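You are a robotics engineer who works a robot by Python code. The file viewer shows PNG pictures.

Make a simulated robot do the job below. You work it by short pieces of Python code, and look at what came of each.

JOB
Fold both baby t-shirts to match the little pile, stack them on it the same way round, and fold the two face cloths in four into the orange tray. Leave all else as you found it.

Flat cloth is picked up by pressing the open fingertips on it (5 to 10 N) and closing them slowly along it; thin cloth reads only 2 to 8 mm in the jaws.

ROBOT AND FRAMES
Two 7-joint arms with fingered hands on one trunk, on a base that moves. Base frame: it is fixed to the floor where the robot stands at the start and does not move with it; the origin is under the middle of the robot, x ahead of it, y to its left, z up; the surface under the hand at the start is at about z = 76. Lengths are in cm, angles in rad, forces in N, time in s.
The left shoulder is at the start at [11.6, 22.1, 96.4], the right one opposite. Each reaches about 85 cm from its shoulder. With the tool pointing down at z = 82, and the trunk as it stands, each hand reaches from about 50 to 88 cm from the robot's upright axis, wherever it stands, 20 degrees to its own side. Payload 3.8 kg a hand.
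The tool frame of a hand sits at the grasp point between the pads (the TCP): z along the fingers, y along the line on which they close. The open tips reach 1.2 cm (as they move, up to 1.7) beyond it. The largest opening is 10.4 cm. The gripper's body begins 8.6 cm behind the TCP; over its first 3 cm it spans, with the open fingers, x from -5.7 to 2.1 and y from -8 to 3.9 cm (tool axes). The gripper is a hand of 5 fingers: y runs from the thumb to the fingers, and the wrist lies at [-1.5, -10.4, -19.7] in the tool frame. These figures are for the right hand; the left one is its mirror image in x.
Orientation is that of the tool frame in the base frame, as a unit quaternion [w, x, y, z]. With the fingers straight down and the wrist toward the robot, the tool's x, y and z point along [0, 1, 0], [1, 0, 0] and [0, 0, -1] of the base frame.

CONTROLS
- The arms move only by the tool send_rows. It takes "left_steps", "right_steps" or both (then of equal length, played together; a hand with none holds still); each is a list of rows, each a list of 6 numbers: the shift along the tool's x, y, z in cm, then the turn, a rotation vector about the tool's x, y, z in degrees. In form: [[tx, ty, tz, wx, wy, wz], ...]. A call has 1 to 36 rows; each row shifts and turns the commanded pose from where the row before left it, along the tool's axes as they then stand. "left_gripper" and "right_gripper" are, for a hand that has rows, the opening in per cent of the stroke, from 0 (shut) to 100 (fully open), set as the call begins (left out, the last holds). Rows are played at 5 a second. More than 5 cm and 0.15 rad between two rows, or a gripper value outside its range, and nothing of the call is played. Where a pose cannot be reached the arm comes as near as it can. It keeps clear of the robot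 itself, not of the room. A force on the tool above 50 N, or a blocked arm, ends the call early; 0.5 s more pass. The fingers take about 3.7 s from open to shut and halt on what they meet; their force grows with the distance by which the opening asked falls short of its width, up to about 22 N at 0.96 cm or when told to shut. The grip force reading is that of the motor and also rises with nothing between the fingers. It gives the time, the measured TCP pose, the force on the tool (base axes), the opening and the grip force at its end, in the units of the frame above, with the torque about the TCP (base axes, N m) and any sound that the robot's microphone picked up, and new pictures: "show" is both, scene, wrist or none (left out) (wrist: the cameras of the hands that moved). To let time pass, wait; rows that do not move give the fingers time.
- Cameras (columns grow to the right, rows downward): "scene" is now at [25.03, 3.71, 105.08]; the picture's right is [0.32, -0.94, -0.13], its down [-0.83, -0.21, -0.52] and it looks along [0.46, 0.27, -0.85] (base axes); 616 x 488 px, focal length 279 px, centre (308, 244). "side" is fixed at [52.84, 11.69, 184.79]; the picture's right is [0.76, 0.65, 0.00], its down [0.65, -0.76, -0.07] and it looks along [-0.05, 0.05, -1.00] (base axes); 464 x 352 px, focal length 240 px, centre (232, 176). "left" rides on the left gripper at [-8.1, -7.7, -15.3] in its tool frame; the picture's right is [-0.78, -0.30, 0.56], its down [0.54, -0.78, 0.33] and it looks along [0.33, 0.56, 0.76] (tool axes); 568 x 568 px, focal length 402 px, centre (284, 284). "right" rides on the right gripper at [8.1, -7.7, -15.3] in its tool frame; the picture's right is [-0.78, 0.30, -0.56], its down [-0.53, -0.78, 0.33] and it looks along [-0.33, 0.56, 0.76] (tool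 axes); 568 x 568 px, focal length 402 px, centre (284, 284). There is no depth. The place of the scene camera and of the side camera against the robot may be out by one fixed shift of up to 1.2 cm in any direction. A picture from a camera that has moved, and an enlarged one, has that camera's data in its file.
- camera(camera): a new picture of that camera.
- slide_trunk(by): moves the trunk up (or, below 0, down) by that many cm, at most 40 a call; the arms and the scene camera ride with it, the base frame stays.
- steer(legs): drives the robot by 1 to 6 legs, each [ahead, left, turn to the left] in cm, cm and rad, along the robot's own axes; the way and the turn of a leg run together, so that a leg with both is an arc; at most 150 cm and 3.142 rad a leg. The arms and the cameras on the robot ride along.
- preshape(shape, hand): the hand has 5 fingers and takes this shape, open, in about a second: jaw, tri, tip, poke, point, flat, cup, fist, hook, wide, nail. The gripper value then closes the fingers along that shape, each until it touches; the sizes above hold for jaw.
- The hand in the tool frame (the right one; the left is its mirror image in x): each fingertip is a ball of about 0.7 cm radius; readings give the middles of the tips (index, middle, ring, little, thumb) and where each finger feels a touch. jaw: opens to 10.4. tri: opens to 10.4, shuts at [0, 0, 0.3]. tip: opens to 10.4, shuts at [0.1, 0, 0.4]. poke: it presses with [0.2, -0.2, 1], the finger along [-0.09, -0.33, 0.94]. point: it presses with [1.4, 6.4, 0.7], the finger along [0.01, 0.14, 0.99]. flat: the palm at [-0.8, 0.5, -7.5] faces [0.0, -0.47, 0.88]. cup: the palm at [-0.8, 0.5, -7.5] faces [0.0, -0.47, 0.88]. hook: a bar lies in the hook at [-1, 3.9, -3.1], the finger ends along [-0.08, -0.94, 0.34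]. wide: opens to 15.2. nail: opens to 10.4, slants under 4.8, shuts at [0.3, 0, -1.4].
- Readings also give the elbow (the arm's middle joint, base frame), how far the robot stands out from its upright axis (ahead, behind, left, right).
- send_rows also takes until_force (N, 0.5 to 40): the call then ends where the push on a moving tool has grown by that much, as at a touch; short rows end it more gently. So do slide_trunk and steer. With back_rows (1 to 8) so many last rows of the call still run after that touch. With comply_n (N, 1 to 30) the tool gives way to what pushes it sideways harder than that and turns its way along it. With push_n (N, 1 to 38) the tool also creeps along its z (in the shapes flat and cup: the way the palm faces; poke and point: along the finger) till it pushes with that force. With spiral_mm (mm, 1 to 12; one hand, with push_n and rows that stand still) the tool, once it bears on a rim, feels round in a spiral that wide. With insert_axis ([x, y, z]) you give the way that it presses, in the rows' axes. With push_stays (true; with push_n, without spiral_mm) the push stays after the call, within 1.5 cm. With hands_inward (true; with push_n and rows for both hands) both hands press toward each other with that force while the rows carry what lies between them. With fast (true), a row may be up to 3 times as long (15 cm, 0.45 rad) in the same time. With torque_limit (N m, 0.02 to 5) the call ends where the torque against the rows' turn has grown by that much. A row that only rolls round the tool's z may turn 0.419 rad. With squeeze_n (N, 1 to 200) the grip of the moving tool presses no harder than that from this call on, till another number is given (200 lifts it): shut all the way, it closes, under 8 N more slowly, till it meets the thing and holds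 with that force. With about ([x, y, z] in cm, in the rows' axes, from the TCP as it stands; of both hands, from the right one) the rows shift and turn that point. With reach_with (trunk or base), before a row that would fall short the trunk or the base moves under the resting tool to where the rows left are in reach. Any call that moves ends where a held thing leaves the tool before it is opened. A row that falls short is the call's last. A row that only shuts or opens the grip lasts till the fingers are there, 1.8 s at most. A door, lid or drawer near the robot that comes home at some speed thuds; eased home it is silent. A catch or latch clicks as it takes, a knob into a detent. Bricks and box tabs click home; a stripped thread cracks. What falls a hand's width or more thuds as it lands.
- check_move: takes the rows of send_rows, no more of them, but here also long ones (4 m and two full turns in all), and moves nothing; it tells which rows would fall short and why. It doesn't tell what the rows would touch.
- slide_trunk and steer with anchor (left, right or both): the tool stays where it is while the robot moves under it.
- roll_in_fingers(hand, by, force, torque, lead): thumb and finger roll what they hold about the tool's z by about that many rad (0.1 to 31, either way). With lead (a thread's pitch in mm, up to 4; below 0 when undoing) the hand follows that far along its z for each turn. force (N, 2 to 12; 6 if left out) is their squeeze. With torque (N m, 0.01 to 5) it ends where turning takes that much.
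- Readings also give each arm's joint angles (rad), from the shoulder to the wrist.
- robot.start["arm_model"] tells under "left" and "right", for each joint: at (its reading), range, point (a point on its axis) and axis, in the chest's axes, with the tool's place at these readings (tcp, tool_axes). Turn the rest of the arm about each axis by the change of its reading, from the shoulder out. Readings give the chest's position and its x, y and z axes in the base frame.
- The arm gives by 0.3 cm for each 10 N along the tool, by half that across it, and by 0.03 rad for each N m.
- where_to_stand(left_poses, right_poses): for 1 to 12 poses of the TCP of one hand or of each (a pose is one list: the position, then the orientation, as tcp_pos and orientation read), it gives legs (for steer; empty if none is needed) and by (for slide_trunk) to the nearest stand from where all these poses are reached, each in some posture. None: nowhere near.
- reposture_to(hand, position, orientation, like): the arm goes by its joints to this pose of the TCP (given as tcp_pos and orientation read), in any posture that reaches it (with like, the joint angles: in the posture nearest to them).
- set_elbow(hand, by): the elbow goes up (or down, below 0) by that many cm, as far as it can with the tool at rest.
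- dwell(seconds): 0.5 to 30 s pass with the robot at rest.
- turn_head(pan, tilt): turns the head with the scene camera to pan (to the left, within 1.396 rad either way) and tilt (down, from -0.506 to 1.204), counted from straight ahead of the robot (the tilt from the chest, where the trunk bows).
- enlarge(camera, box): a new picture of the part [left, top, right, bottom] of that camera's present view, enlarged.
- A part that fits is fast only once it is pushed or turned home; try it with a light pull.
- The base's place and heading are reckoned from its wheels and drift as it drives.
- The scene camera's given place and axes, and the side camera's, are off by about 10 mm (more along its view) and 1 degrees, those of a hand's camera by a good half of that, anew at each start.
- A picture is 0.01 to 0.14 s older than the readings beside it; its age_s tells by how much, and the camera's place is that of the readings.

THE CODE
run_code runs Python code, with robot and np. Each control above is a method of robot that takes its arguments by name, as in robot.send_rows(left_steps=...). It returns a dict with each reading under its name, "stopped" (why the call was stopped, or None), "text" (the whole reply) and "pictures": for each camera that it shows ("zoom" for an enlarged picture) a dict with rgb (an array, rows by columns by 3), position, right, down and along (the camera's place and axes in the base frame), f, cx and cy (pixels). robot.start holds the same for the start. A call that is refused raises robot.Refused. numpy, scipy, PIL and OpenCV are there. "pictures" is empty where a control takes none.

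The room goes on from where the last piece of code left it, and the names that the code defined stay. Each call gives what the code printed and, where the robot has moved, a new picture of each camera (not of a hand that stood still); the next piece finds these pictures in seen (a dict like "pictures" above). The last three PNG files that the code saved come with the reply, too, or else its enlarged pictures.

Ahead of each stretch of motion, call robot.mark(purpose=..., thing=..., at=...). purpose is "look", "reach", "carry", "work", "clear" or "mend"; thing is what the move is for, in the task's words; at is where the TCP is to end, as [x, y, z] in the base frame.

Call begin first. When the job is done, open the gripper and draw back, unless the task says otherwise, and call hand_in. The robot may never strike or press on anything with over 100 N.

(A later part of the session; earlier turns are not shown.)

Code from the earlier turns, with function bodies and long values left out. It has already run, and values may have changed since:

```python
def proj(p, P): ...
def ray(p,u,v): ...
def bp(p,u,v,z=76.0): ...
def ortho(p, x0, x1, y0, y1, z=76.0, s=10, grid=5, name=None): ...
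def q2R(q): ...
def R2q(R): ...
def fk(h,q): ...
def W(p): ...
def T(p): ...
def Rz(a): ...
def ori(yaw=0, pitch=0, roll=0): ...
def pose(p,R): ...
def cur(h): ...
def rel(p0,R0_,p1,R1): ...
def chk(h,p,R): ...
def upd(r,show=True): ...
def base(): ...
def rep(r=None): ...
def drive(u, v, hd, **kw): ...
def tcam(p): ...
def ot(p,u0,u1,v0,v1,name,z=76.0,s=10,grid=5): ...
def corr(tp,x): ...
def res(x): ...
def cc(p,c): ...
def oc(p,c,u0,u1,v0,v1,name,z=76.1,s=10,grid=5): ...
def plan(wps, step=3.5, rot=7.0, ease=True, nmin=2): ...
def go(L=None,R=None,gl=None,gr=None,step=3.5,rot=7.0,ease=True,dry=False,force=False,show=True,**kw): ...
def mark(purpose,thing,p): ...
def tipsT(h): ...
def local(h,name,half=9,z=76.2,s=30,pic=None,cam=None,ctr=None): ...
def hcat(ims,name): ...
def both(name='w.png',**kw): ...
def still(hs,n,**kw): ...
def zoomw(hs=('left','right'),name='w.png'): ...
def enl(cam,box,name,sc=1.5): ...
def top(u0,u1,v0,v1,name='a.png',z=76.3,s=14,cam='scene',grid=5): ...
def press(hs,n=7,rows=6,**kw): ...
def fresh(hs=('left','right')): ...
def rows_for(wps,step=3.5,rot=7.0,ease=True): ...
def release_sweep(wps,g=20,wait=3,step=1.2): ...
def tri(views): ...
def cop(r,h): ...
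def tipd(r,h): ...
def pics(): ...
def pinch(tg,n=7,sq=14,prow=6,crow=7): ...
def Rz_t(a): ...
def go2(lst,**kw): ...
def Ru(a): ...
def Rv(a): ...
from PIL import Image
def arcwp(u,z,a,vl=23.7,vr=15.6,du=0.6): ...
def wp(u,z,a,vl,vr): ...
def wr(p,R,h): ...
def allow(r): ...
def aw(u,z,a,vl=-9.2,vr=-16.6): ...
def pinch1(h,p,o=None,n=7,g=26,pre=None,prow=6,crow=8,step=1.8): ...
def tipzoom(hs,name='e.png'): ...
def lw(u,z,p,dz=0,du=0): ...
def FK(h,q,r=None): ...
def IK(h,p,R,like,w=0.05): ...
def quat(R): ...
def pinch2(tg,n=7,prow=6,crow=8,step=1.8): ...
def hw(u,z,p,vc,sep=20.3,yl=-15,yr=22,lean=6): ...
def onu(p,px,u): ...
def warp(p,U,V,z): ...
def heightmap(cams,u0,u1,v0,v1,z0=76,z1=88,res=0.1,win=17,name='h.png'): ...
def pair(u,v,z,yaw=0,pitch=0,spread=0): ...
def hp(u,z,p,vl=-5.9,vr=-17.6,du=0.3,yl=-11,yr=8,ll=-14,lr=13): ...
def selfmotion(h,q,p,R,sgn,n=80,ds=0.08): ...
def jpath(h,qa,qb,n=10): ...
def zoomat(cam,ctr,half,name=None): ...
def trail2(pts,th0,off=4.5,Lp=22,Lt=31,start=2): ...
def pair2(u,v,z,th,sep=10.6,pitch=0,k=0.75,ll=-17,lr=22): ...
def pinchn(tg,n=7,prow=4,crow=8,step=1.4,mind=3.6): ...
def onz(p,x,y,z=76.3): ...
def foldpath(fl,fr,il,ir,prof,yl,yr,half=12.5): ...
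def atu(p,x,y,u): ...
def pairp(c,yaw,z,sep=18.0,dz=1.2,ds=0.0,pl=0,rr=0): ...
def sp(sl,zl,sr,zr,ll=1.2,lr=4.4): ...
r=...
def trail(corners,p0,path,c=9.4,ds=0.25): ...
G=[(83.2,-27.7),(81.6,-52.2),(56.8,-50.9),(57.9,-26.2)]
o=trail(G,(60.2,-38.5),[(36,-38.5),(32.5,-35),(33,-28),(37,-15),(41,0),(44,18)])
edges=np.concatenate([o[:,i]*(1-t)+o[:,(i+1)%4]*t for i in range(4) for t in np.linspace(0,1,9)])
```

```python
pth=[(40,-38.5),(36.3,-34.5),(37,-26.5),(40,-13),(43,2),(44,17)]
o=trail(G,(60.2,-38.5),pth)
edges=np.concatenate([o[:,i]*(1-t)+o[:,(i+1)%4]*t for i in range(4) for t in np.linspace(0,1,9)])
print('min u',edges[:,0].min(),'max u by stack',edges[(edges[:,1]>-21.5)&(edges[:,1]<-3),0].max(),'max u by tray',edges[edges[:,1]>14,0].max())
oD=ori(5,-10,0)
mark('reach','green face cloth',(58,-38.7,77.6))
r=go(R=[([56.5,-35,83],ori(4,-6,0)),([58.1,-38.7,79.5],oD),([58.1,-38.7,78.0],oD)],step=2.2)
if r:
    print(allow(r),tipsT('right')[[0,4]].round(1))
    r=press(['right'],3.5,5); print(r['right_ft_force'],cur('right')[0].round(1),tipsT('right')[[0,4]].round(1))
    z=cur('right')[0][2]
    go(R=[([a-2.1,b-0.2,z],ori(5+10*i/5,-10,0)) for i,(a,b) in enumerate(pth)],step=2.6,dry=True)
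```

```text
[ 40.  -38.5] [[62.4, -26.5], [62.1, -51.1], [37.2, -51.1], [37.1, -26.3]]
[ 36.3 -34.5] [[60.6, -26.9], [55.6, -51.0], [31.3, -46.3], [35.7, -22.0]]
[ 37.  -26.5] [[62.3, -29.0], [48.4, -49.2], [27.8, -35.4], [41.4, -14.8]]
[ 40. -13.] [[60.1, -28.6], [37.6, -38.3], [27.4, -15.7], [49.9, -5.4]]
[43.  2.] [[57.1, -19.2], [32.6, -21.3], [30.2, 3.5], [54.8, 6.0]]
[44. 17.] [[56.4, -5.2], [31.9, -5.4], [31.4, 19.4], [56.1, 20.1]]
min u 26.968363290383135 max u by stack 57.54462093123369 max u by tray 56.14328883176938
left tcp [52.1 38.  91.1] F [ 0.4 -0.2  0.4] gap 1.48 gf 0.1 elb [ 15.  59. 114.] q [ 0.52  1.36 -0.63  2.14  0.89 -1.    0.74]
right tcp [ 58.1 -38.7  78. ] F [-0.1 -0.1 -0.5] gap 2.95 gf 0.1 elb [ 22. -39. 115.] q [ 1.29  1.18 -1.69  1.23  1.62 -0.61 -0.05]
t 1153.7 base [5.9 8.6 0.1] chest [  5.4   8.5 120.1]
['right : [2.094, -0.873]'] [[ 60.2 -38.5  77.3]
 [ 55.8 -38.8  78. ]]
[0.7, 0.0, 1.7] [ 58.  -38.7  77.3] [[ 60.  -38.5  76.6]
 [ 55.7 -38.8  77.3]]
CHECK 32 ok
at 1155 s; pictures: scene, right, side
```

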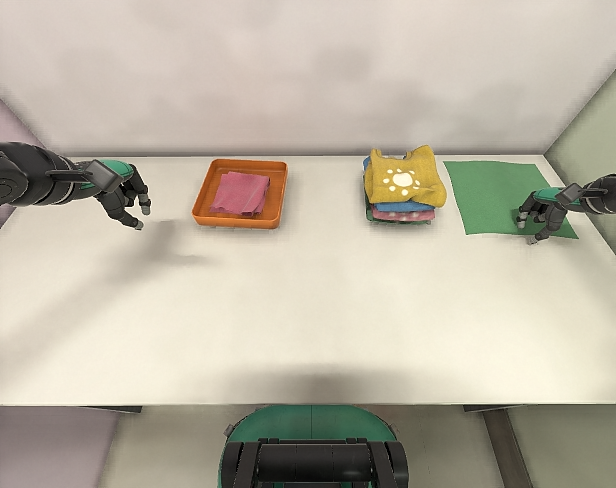

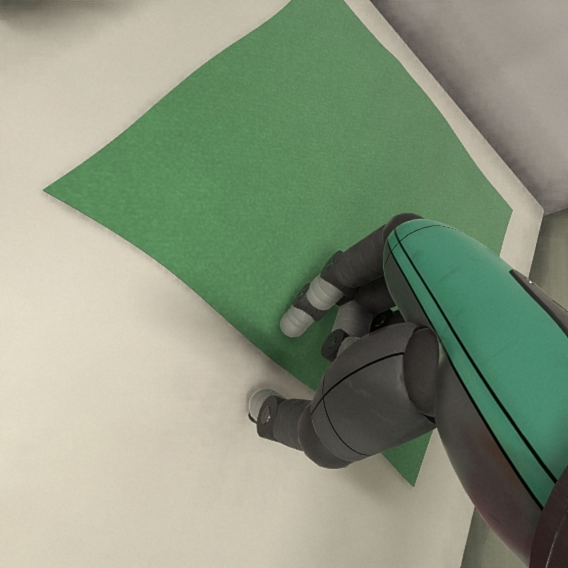

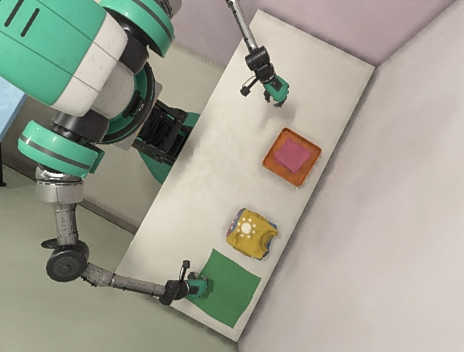

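```python
mark('carry','green face cloth',(34.9,-26.7,77.5))
z=cur('right')[0][2]
r=go(R=[([37.9,-38.7,z+0.1],ori(5,-10,0)),([34.2,-34.7,z+0.15],ori(6,-10,0)),([34.9,-26.7,z+0.2],ori(7,-10,0))],step=2.0,push_n=3)
print(r['stopped'],tipsT('right')[[0,4]].round(1))
top(22,72,-58,-6,'d65a.png',z=76.2,s=13,cam='side')
```

```text
left tcp [52.  38.  91.1] F [ 0.3 -0.2  0.4] gap 1.48 gf 0.1 elb [ 15.  59. 114.] q [ 0.52  1.36 -0.63  2.14  0.88 -1.    0.74]
right tcp [ 34.9 -26.7  77.5] F [-0.4 -2.5  6.5] gap 3.08 gf 0.1 elb [  7. -43. 120.] q [ 1.2   1.74 -1.93  2.25  0.55 -0.55  0.94]
t 1159.2 base [5.9 8.6 0.1] chest [  5.3   8.5 120.1]
None [[ 36.9 -26.4  76.8]
 [ 32.6 -26.9  77.5]]
at 1159 s; pictures: scene, right, side, d65a.png
```

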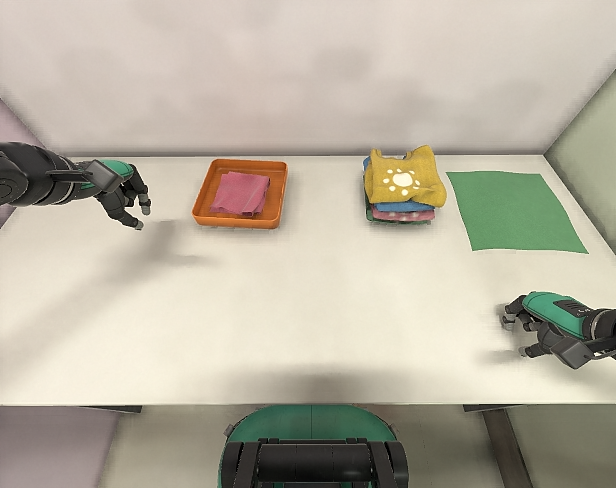

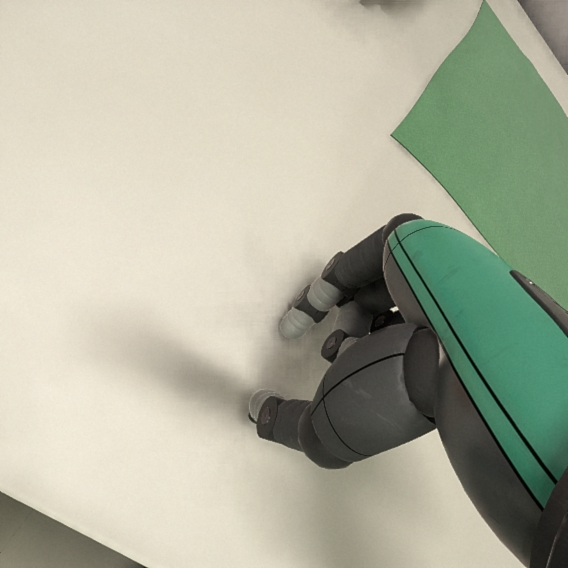

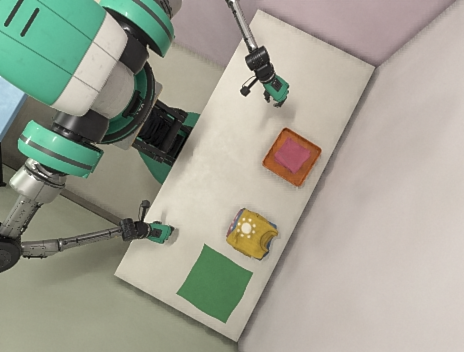

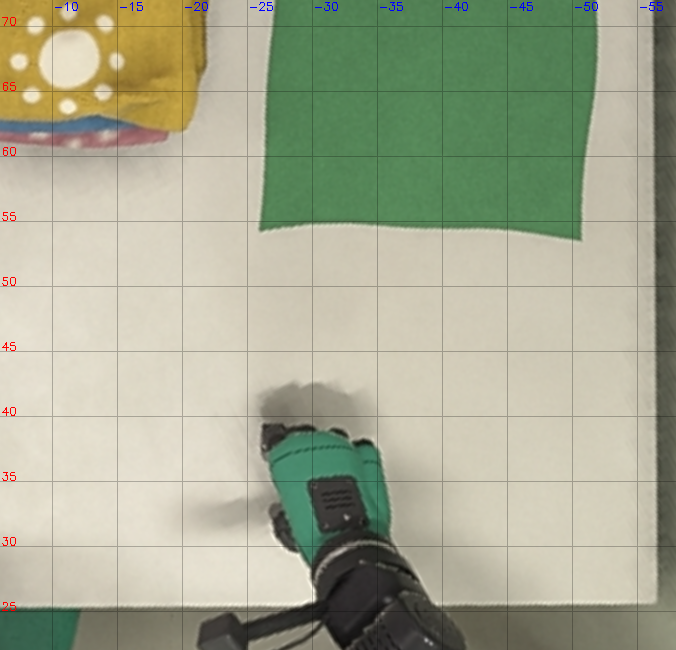

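```python
mark('mend','green face cloth',(55.6,-38.6,77.3))
r=go(R=[([37,-28,80.5],oD),([52,-37,81],oD),([55.6,-38.6,79.0],oD),([55.6,-38.6,77.6],oD)],step=2.6,show=False)
r=press(['right'],7,5); print(r['right_ft_force'],cur('right')[0].round(1),tipsT('right')[[0,4]].round(1))
if r['right_ft_force'][2]<4.5: r=press(['right'],7,3); print(r['right_ft_force'])
z=cur('right')[0][2]
mark('carry','green face cloth',(38.5,-38.6,77.4))
r=go(R=[([38.5,-38.6,z+0.15],oD)],step=1.5,push_n=7)
print(r['stopped'],tipsT('right')[[0,4]].round(1))
top(22,72,-58,-6,'d66a.png',z=76.2,s=13,cam='side')
```

```text
[-0.1, 1.4, 7.1] [ 55.6 -38.4  77.2] [[ 57.7 -38.2  76.5]
 [ 53.3 -38.5  77.3]]
left tcp [52.  38.  91.1] F [-0.2 -0.8  0.2] gap 1.48 gf 0.0 elb [ 15.  59. 114.] q [ 0.52  1.36 -0.63  2.14  0.88 -1.    0.74]
right tcp [ 38.4 -38.6  77.4] F [ 1.1 -0.3  2.6] gap 3.08 gf 0.1 elb [  7. -43. 121.] q [ 1.09  1.74 -1.74  1.89  1.27 -0.39  0.24]
t 1166.7 base [5.9 8.6 0.1] chest [  5.3   8.5 120.2]
None [[ 40.5 -38.5  76.6]
 [ 36.1 -38.7  77.4]]
at 1167 s; pictures: scene, right, side, d66a.png
```

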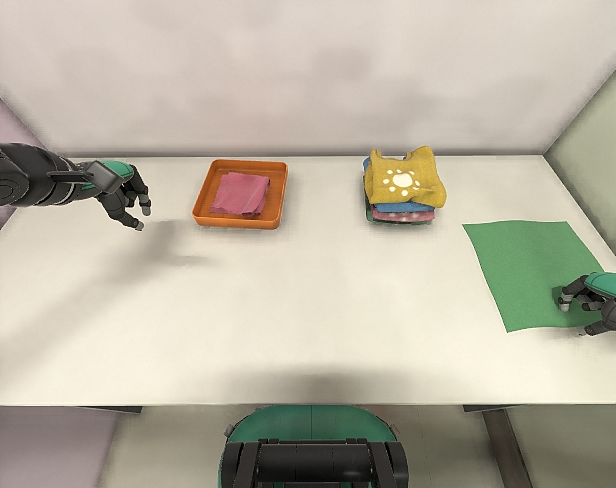

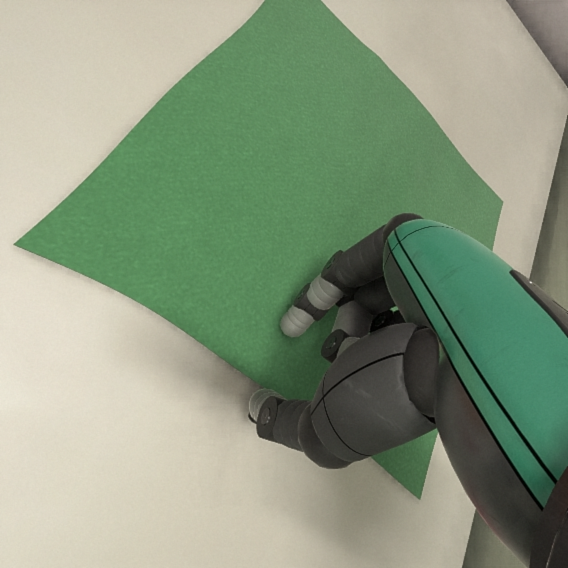

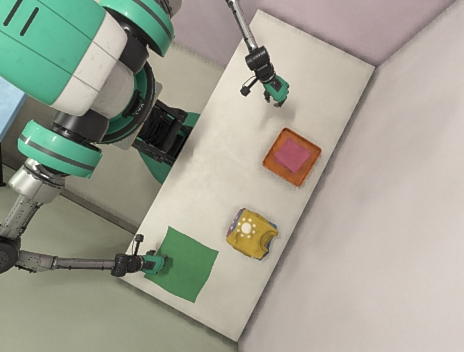

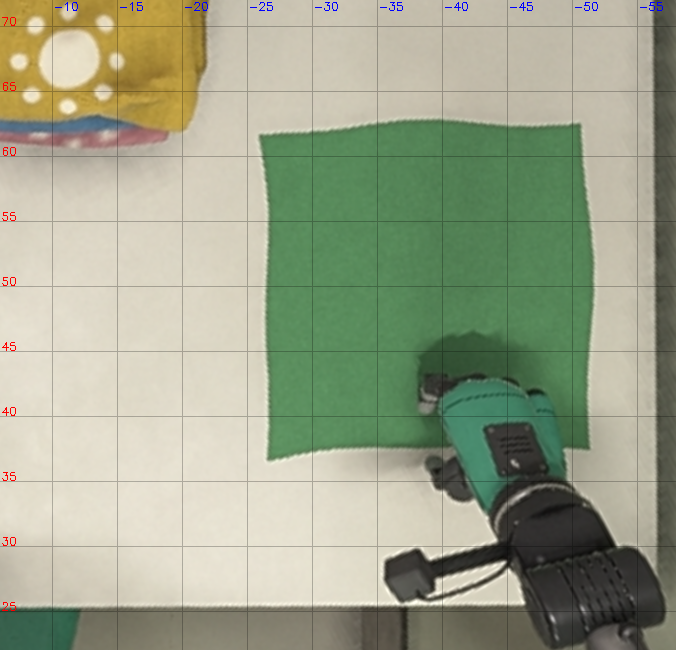

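```python
G=[(61.2,-26.3),(62,-50.8),(37.1,-51.5),(36.3,-26.9)]
pth=[(36.5,-35),(36.8,-26.5),(39.5,-13),(42.5,2),(43.5,16)]
o=trail(G,(40.5,-38.5),pth)
edges=np.concatenate([o[:,i]*(1-t)+o[:,(i+1)%4]*t for i in range(4) for t in np.linspace(0,1,9)])
print('min u',edges[:,0].min(),'max u by stack',edges[(edges[:,1]>-21.5)&(edges[:,1]<-3),0].max(),'max u by tray',edges[edges[:,1]>14,0].max())
z=cur('right')[0][2]-0.05
mark('carry','green face cloth',(41.4,15.6,77.7))
r=go(R=[([a-2.1,b-0.2-0.05*i,z+0.08*i],ori(5+2*i,-10,0)) for i,(a,b) in enumerate(pth)],step=1.8,push_n=7)
if r:
    print(r['stopped'],tipsT('right')[[0,4]].round(1))
    top(22,66,-20,32,'d67a.png',z=76.2,s=13,cam='side')
```

```text
[ 36.5 -35. ] [[58.9, -26.2], [55.8, -50.5], [31.1, -47.3], [34.2, -22.9]]
[ 36.8 -26.5] [[60.8, -27.5], [48.2, -48.5], [26.9, -35.6], [39.6, -14.5]]
[ 39.5 -13. ] [[59.5, -26.4], [37.8, -37.8], [26.3, -15.6], [48.1, -4.2]]
[42.5  2. ] [[57.1, -17.2], [32.9, -20.9], [29.2, 3.8], [53.5, 7.5]]
[43.5 16. ] [[56.6, -4.2], [32.1, -6.1], [30.4, 18.8], [54.9, 20.6]]
min u 25.970627106725182 max u by stack 57.75596224434214 max u by tray 55.324613735184414
left tcp [52.  38.  91.2] F [-0.2 -0.7  0.4] gap 1.48 gf 0.0 elb [ 15.  59. 114.] q [ 0.52  1.36 -0.63  2.14  0.88 -1.    0.74]
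right tcp [41.3 15.5 77.8] F [-0.1 -3.2  8.1] gap 3.2 gf 0.1 elb [ 33. -20. 104.] q [ 1.06  0.32 -1.65  1.85  0.48 -1.4   1.42]
t 1173.8 base [5.9 8.6 0.1] chest [  5.3   8.5 120.2]
None [[43.4 16.  77. ]
 [39.1 15.1 77.8]]
at 1174 s; pictures: scene, right, side, d67a.png
```

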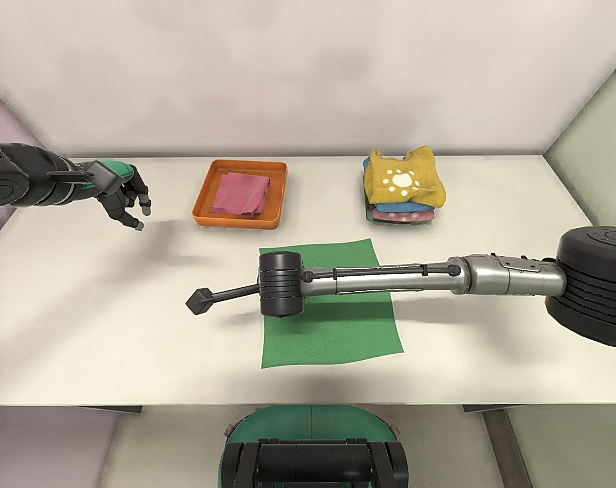

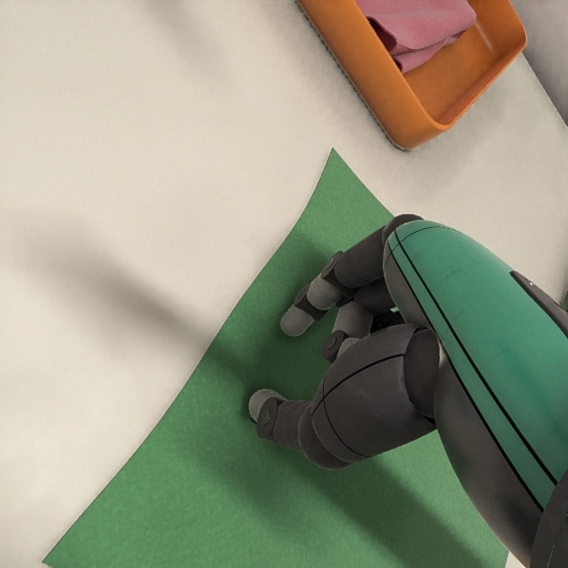

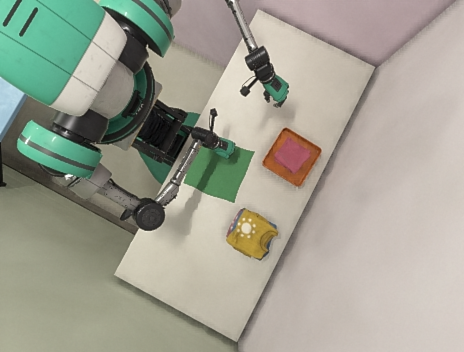

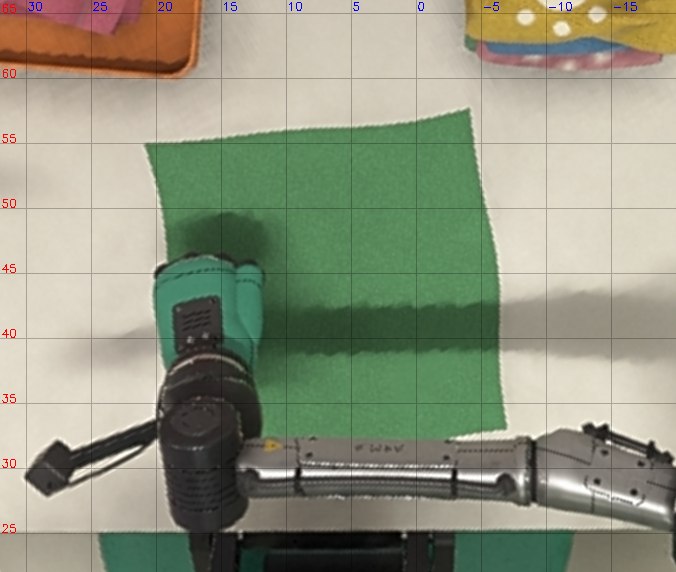

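```python
oL=ori(1,-1.2,-4); oR=ori(12,-0.5,4)
mark('reach','green face cloth',(44.6,-3.3,77.4))
r=go(R=[([41.6,13.5,80.8],ori(13,-7,0)),([43.3,3,83],ori(12,-3,2)),([44.6,-3.6,81.5],oR)],L=[([50.5,37,90],ori(-4,0,-1)),([46,26,86],ori(-1,-1,-3)),([42.6,17.3,81.5],oL)],gl=32,gr=32,step=2.4)
if r:
    print(allow(r),tipd(r,'left'),tipd(r,'right'))
    top(24,62,-14,28,'d68a.png',z=76.2,s=16,cam='scene')
    fresh()
```

```text
left tcp [42.4 17.3 81.6] F [ 0.5 -0.1 -0.1] gap 3.22 gf 0.2 elb [18. 49. 99.] q [ 0.4   0.78 -0.99  2.28  0.13 -1.41  1.2 ]
right tcp [44.6 -3.6 81.1] F [-0.1  0.3 -0.6] gap 3.46 gf 0.1 elb [ 23. -38. 110.] q [ 1.08  1.06 -1.62  2.24  0.39 -1.02  1.32]
t 1176.9 base [5.9 8.6 0.1] chest [  5.3   8.5 120.2]
['left : [4.363, -1.047]', 'right : [1.92, -0.698]'] [4.89 5.44] [4.8  5.42]
at 1177 s; pictures: scene, right, left, side, d68a.png
```

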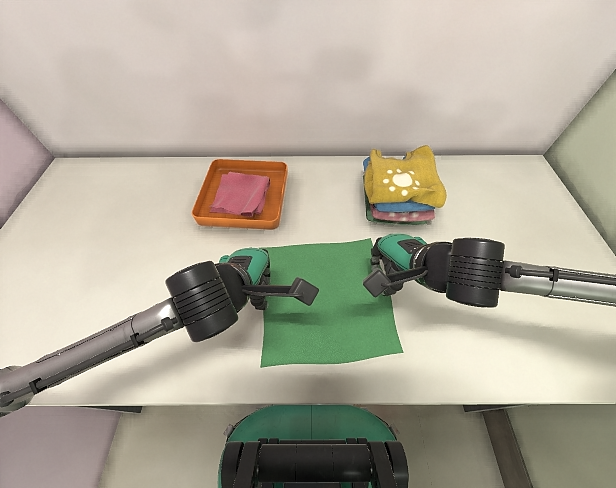

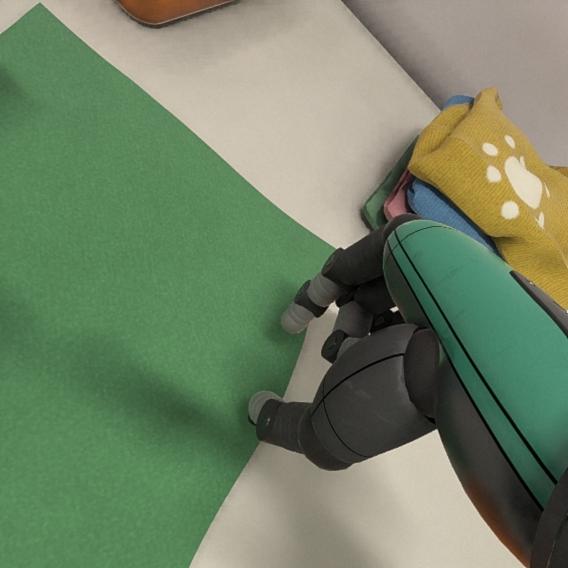

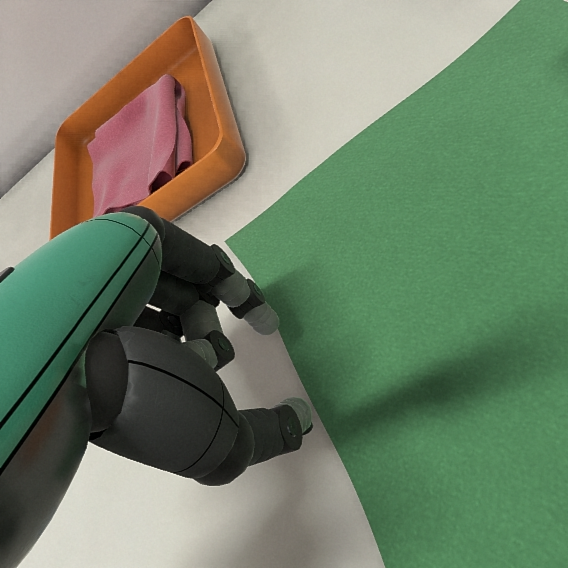

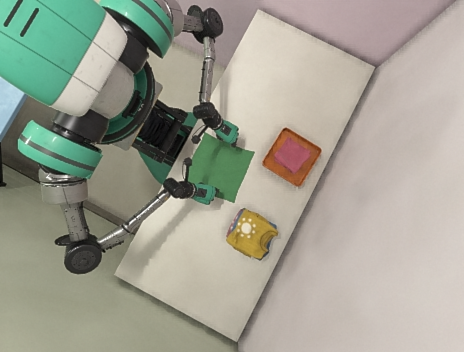

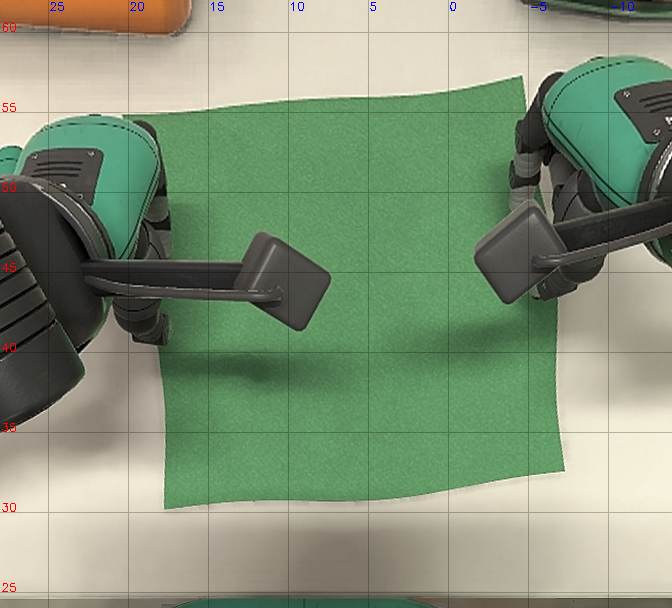

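```python
pl=cc(seen['left'],'left'); pr=cc(seen['right'],'right')
print(onz(pl,225,241,76.1),onz(pr,41,3,76.1),onz(pl,330,440,76.1),onz(pr,258,445,76.1))
r=pinchn({'left':[([42.8,16.2,79.0],oL),([42.8,16.1,77.6],oL)],'right':[([44.65,-4.1,79.0],oR),([44.65,-4.0,77.5],oR)]},n=7,mind=2.8)
print(r['left_fingertips'],r['right_fingertips'])
a=zoomat('left',cur('left')[0],6); b=zoomat('right',cur('right')[0],6)
hcat([Image.fromarray(x['rgb']) for x in (a,b)],'d69.png')
```

```text
[55.1 20.6 76.1] [54.9 20.8 76.1] [39.2 18.3 76.1] [42.1 -6.5 76.1]
left pressed [42.9 16.1 77.4] [0.9, 0.6, 6.3] [4.89 5.44]
right pressed [44.7 -3.8 77.3] [-0.4, 2.0, 7.4] [4.97 5.47]
left shut d [1.32 6.39] gap 0.0 gf 22.1 [42.9 16.1 77.5] 1183.2 None
right shut d [1.74 6.23] gap 0.27 gf 22.0 [44.7 -3.8 77.3] 1183.2 None
[[-0.07, 0.74, 0.47], [0.8, -0.33, -5.82], [2.47, -0.54, -6.6], [3.72, -0.47, -7.11], [-0.01, -0.58, 0.51]] [[0.06, 1.14, 0.46], [-0.84, -0.24, -5.89], [-2.47, -0.4, -6.64], [-3.73, -0.54, -7.1], [0.12, -0.59, 0.26]]
at 1184 s; pictures: scene, right, left, side, d69.png
```

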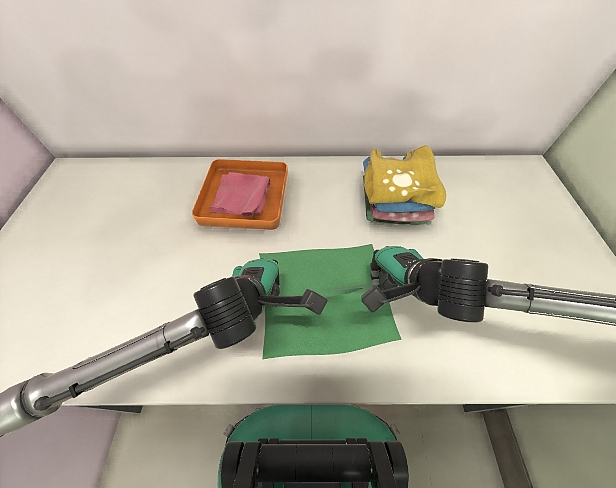

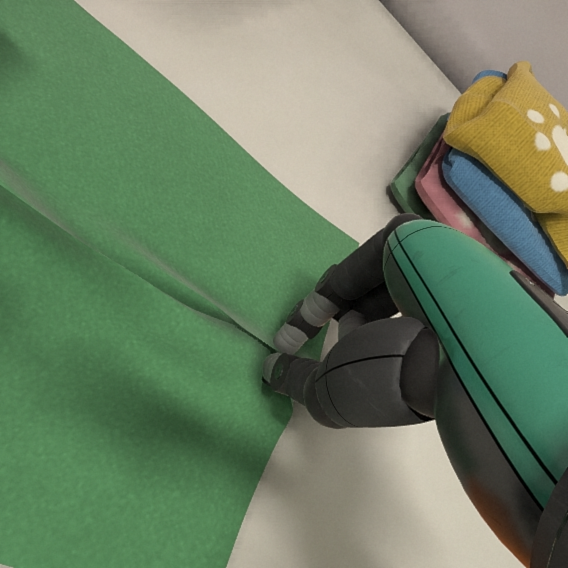

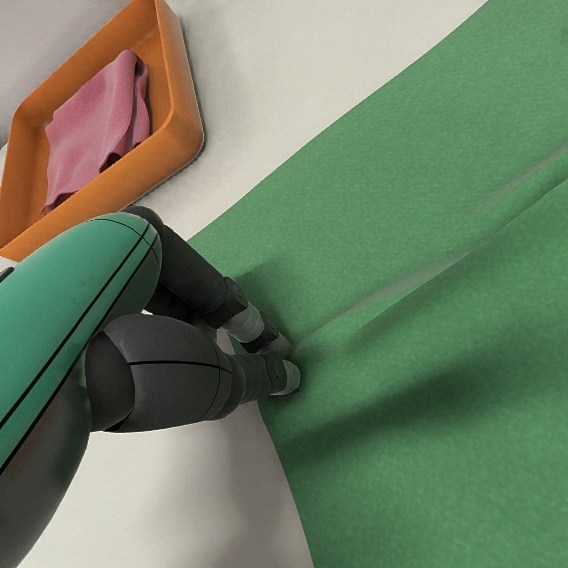

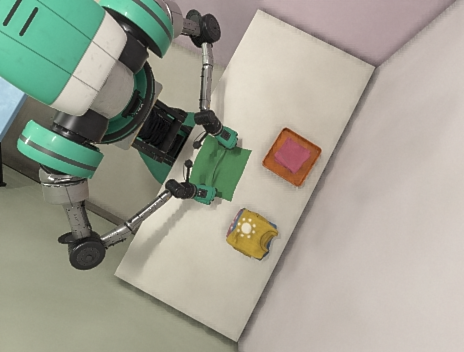

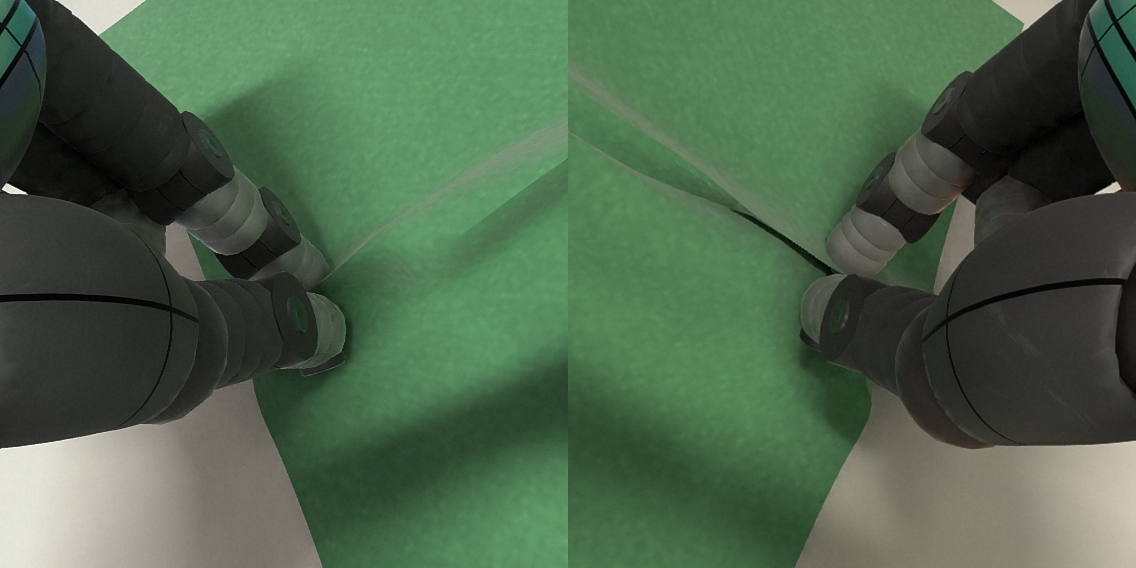

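```python
def gp(u,z,p=0): return ([u-0.9,16.0+(u-43.8)*0.03,z],ori(1,p,-4)),([u+0.9,-3.5+(u-43.8)*0.03,z],ori(12,p,4))
mark('work','green face cloth',gp(52,90)[1][0])
r=go2([gp(44.3,81),gp(47.5,86.5,3),gp(52,90.2,4)],step=1.4)
if r:
    print(tipd(r,'left'),tipd(r,'right'))
    top(34,66,-14,28,'d70a.png',z=76.2,s=16,cam='side')
    zoomat('scene',(52,6,83),17,'d70b.png')
```

```text
left tcp [51.2 16.3 89.8] F [ 0.4 -0.2  0.5] gap 0.0 gf 22.3 elb [24. 46. 99.] q [ 0.62  0.63 -0.87  2.18  0.26 -1.53  1.06]
right tcp [53.  -3.3 89.8] F [-0.4  0.3 -0.5] gap 0.25 gf 22.3 elb [ 26. -37. 113.] q [ 1.25  1.01 -1.47  2.14  0.65 -1.05  1.14]
t 1186.6 base [5.9 8.6 0.1] chest [  5.4   8.5 120.1]
[1.32 6.39] [1.57 6.27]
at 1187 s; pictures: scene, right, left, side, d70a.png, d70b.png
```

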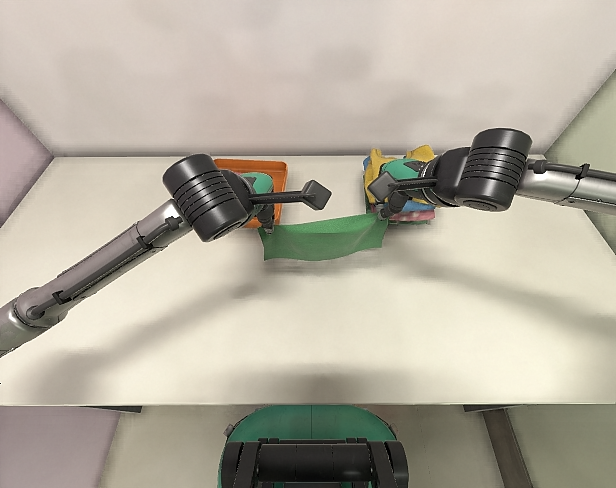

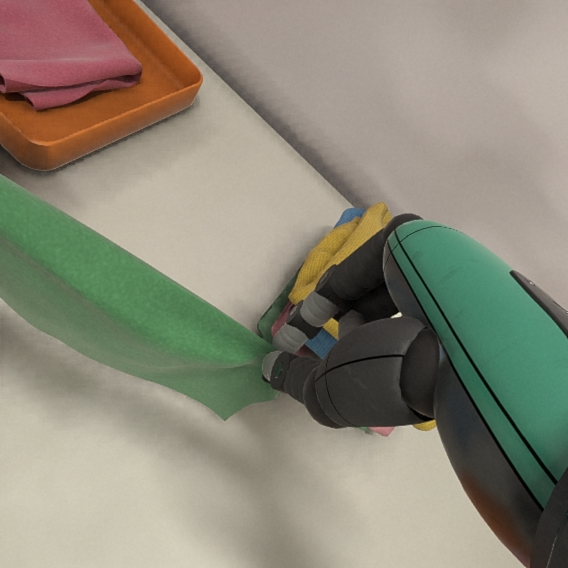

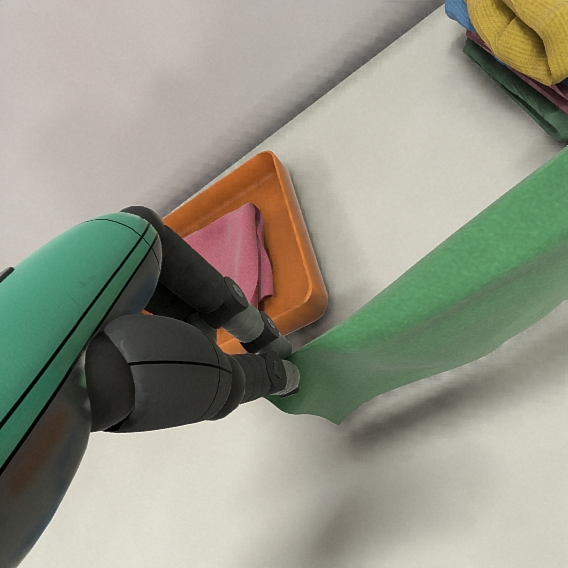

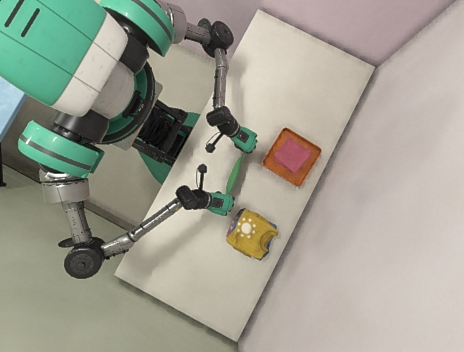

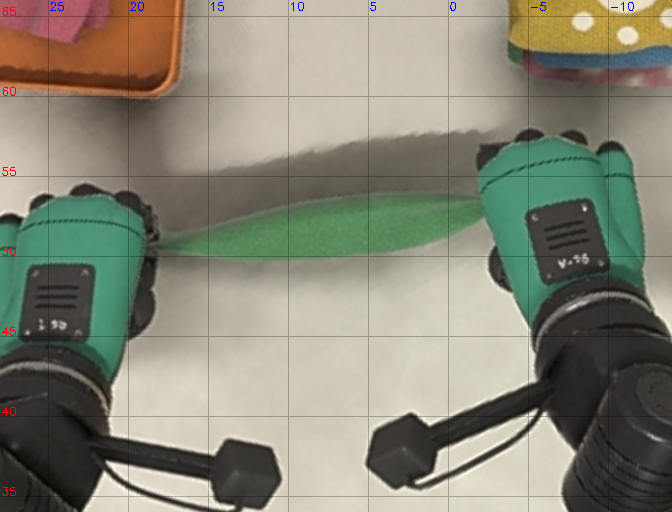

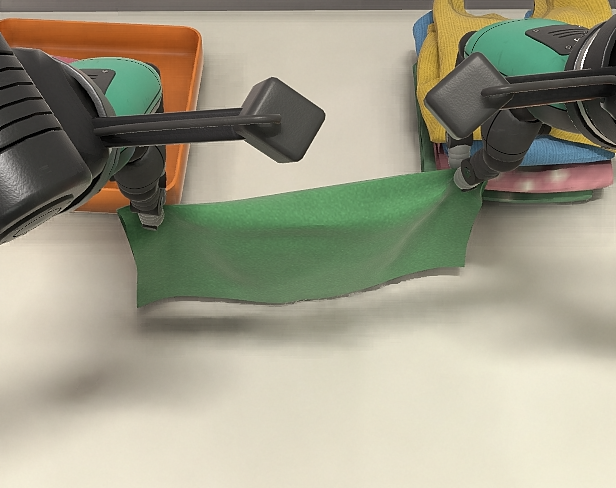

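```python
mark('work','green face cloth',gp(38.6,78.4)[1][0])
r=go2([gp(51,88.3,3),gp(47.5,87.2,1),gp(43.2,84.8,-2),gp(40.2,81.5,-4),gp(38.6,78.4,-4)],step=1.2)
if r:
    print(tipd(r,'left'),tipd(r,'right'))
    top(28,60,-14,28,'d71a.png',z=76.2,s=16,cam='side')
    top(28,60,-14,28,'d71b.png',z=76.2,s=16,cam='scene')
```

```text
left tcp [37.6 15.8 78.3] F [ 0.3 -0.2  0.4] gap 0.0 gf 21.9 elb [15. 49. 97.] q [ 0.29  0.75 -1.05  2.3   0.   -1.43  1.26]
right tcp [39.5 -3.6 78.3] F [-0.3 -0.1 -0.7] gap 0.25 gf 22.1 elb [ 22. -38. 109.] q [ 0.96  1.09 -1.65  2.3   0.27 -1.04  1.38]
t 1191.4 base [5.9 8.6 0.1] chest [  5.4   8.5 120.1]
[1.45 6.2 ] [1.57 6.27]
at 1192 s; pictures: scene, right, left, side, d71a.png, d71b.png
```

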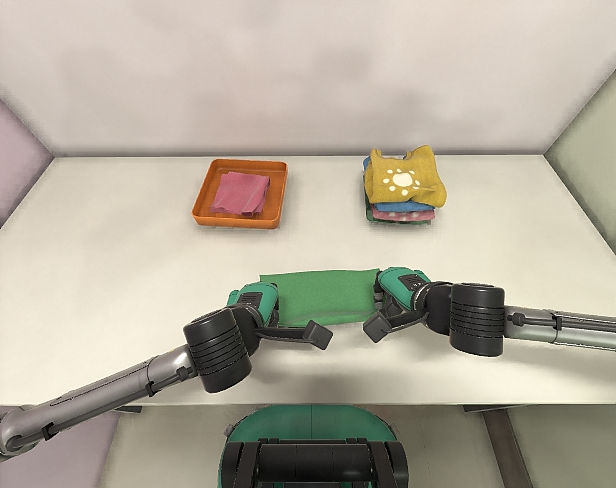

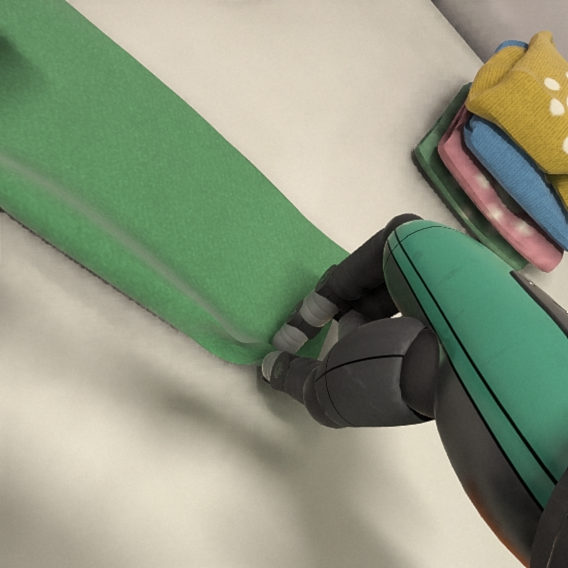

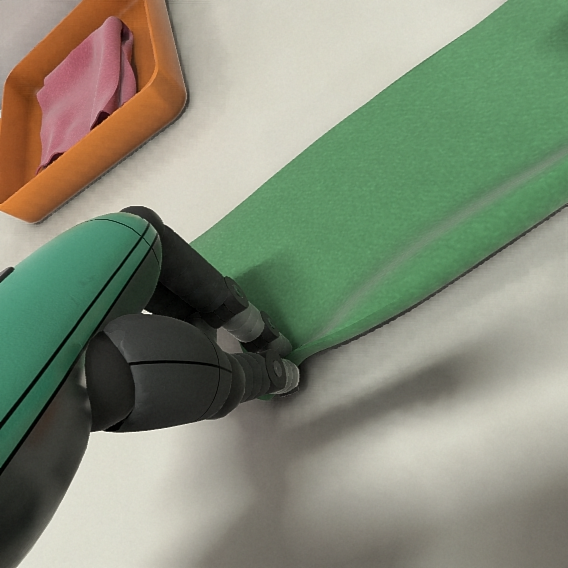

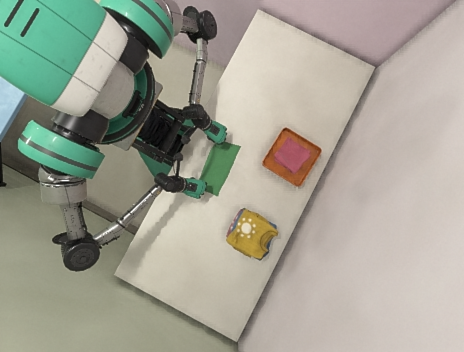

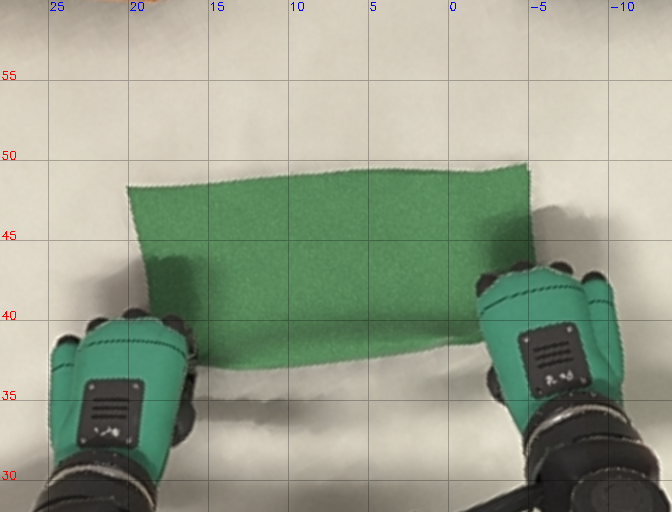

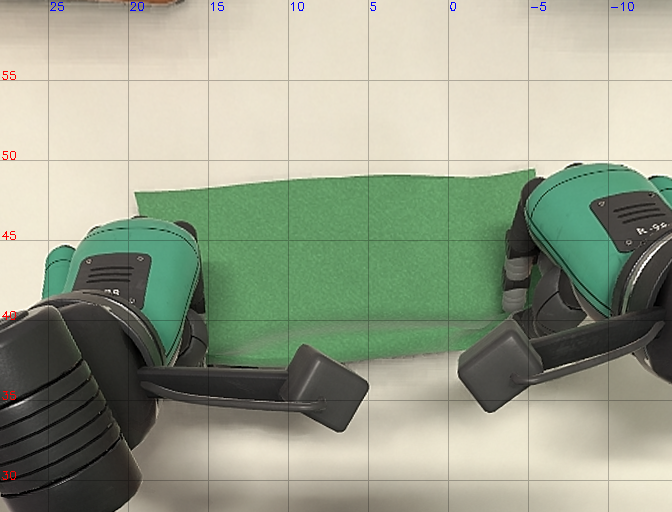

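```python
mark('clear','green face cloth',(43,15,85))
r=release_sweep({'left':[([37.5,15.9,80.6],ori(1,-4,-4)),([40,17,84.5],ori(-22,-2,-2)),([42.5,15,85],ori(-55,-1,0))],'right':[([39.4,-3.7,80.6],ori(12,-4,4)),([42,-12,85.5],ori(10,0,2)),([45,-21,89],ori(5,3,0))]},g=24,wait=4,step=2.0)
top(28,60,-14,28,'d72a.png',z=76.4,s=16,cam='side')
top(28,60,-14,28,'d72b.png',z=76.4,s=16,cam='scene');
```

```text
left tcp [42.6 15.  84.9] F [ 0.3 -0.2  0.4] gap 2.56 gf 0.0 elb [ 21.  52. 104.] q [ 0.66  0.92 -1.01  2.22  0.85 -1.04  0.17]
right tcp [ 45.1 -21.   89. ] F [-0.7  0.2 -0.7] gap 2.48 gf 0.0 elb [ 10. -43. 120.] q [ 1.09  1.66 -1.45  2.38  0.65 -0.77  1.04]
t 1196.8 base [5.9 8.6 0.1] chest [  5.4   8.5 120.1]
at 1197 s; pictures: scene, right, left, side, d72a.png, d72b.png
```

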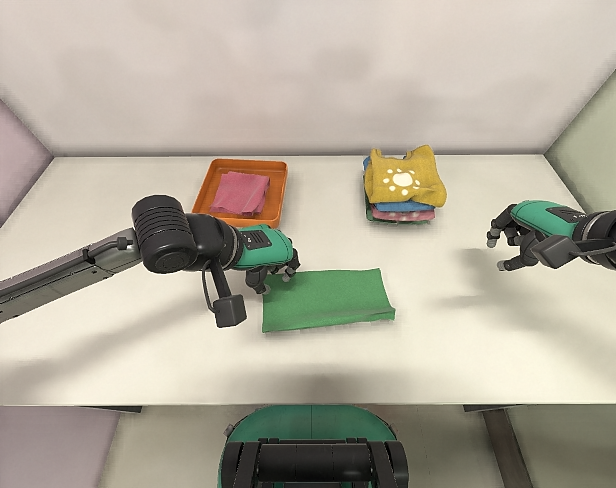

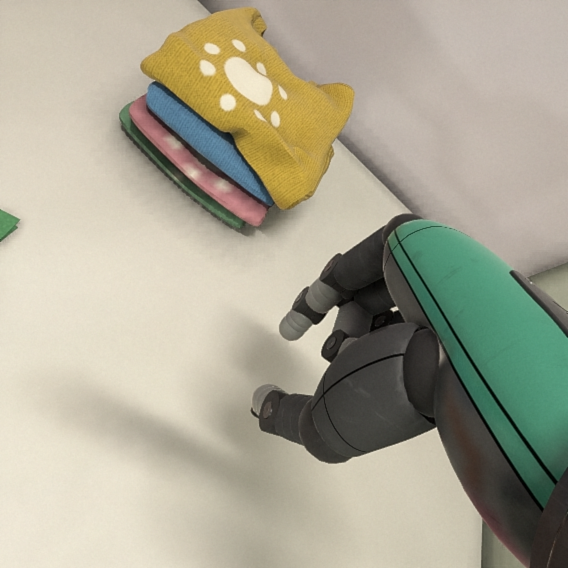

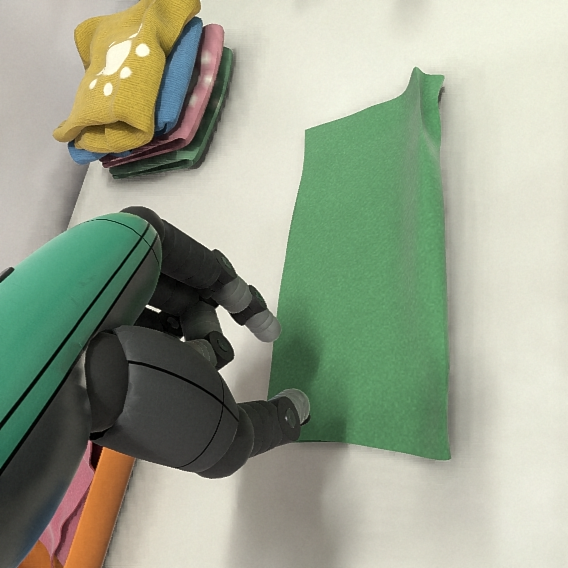

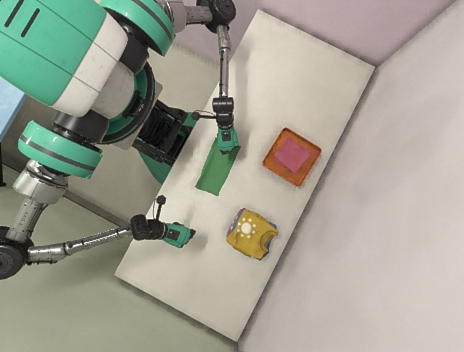

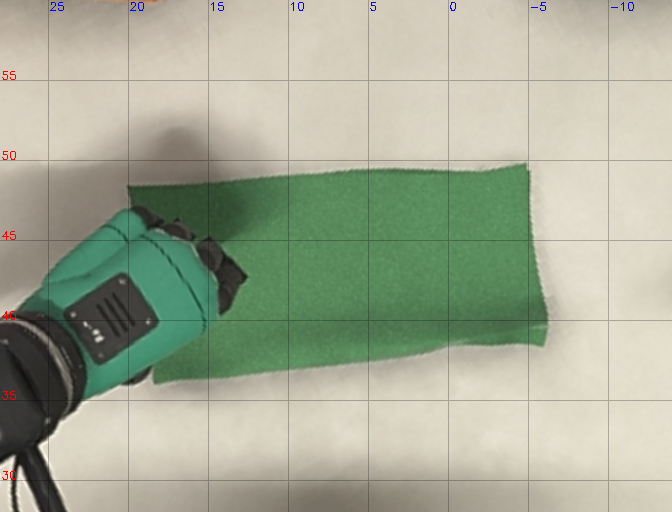

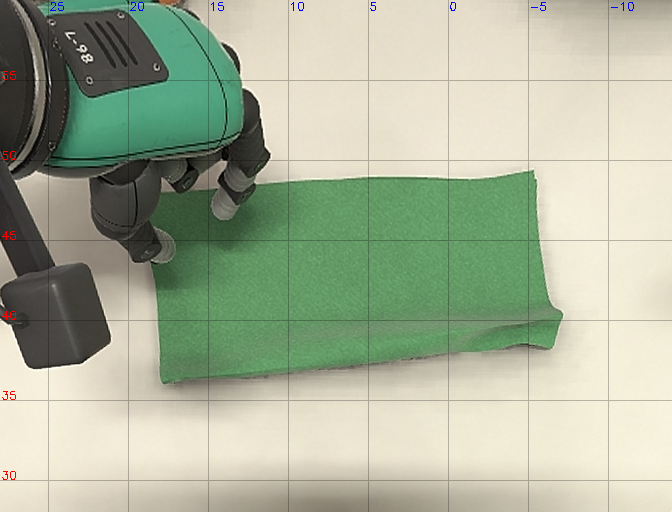

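```python
oL=ori(-86,-1.0,0)
mark('reach','green face cloth',(43.3,6.6,77.5))
r=go(L=[([43.2,8.5,82],ori(-80,-1,0)),([43.3,6.6,79.2],oL)],gl=34,step=1.5,show=False)
print(tipd(r,'left'),allow(r))
r=pinchn({'left':[([43.3,6.6,77.7],oL)]},n=8,mind=3.0)
print(r['left_fingertips'])
if tipd(r,'left')[0]>1.2 and r['left_grasp_force']>15:
    mark('work','green face cloth',(46,10,92.5))
    r=go(L=[([43.3,6.6,82],oL),([44.5,7.5,90],oL),([47,12,93],ori(-68,2,0))],step=1.6)
    print(tipd(r,'left'))
    zoomat('scene',(47,12,86),13,'d73.png')
```

```text
[5.01 5.53] ['left : [2.793, -2.443]']
left pressed [43.3  6.5 77.4] [-0.3, 1.2, 9.5] [4.85 5.53]
left shut d [1.41 6.23] gap 0.0 gf 21.9 [43.3  6.5 77.4] 1204.5 None
[[-0.1, 0.51, 0.48], [0.86, -0.26, -5.82], [2.49, -0.41, -6.62], [3.67, -0.63, -7.02], [0.0, -0.89, 0.32]]
left tcp [46.9 12.1 92.6] F [ 0.6 -0.6  0.1] gap 0.0 gf 22.3 elb [ 26.  50. 105.] q [ 0.88  0.8  -0.96  2.09  1.2  -1.14 -0.12]
right tcp [ 45.  -21.   89.1] F [-0.5  0.3 -0.9] gap 2.48 gf 0.0 elb [ 10. -43. 120.] q [ 1.09  1.66 -1.45  2.38  0.65 -0.77  1.04]
t 1207.8 base [5.9 8.6 0.1] chest [  5.4   8.5 120.1]
[1.58 6.2 ]
at 1208 s; pictures: scene, left, side, d73.png
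```

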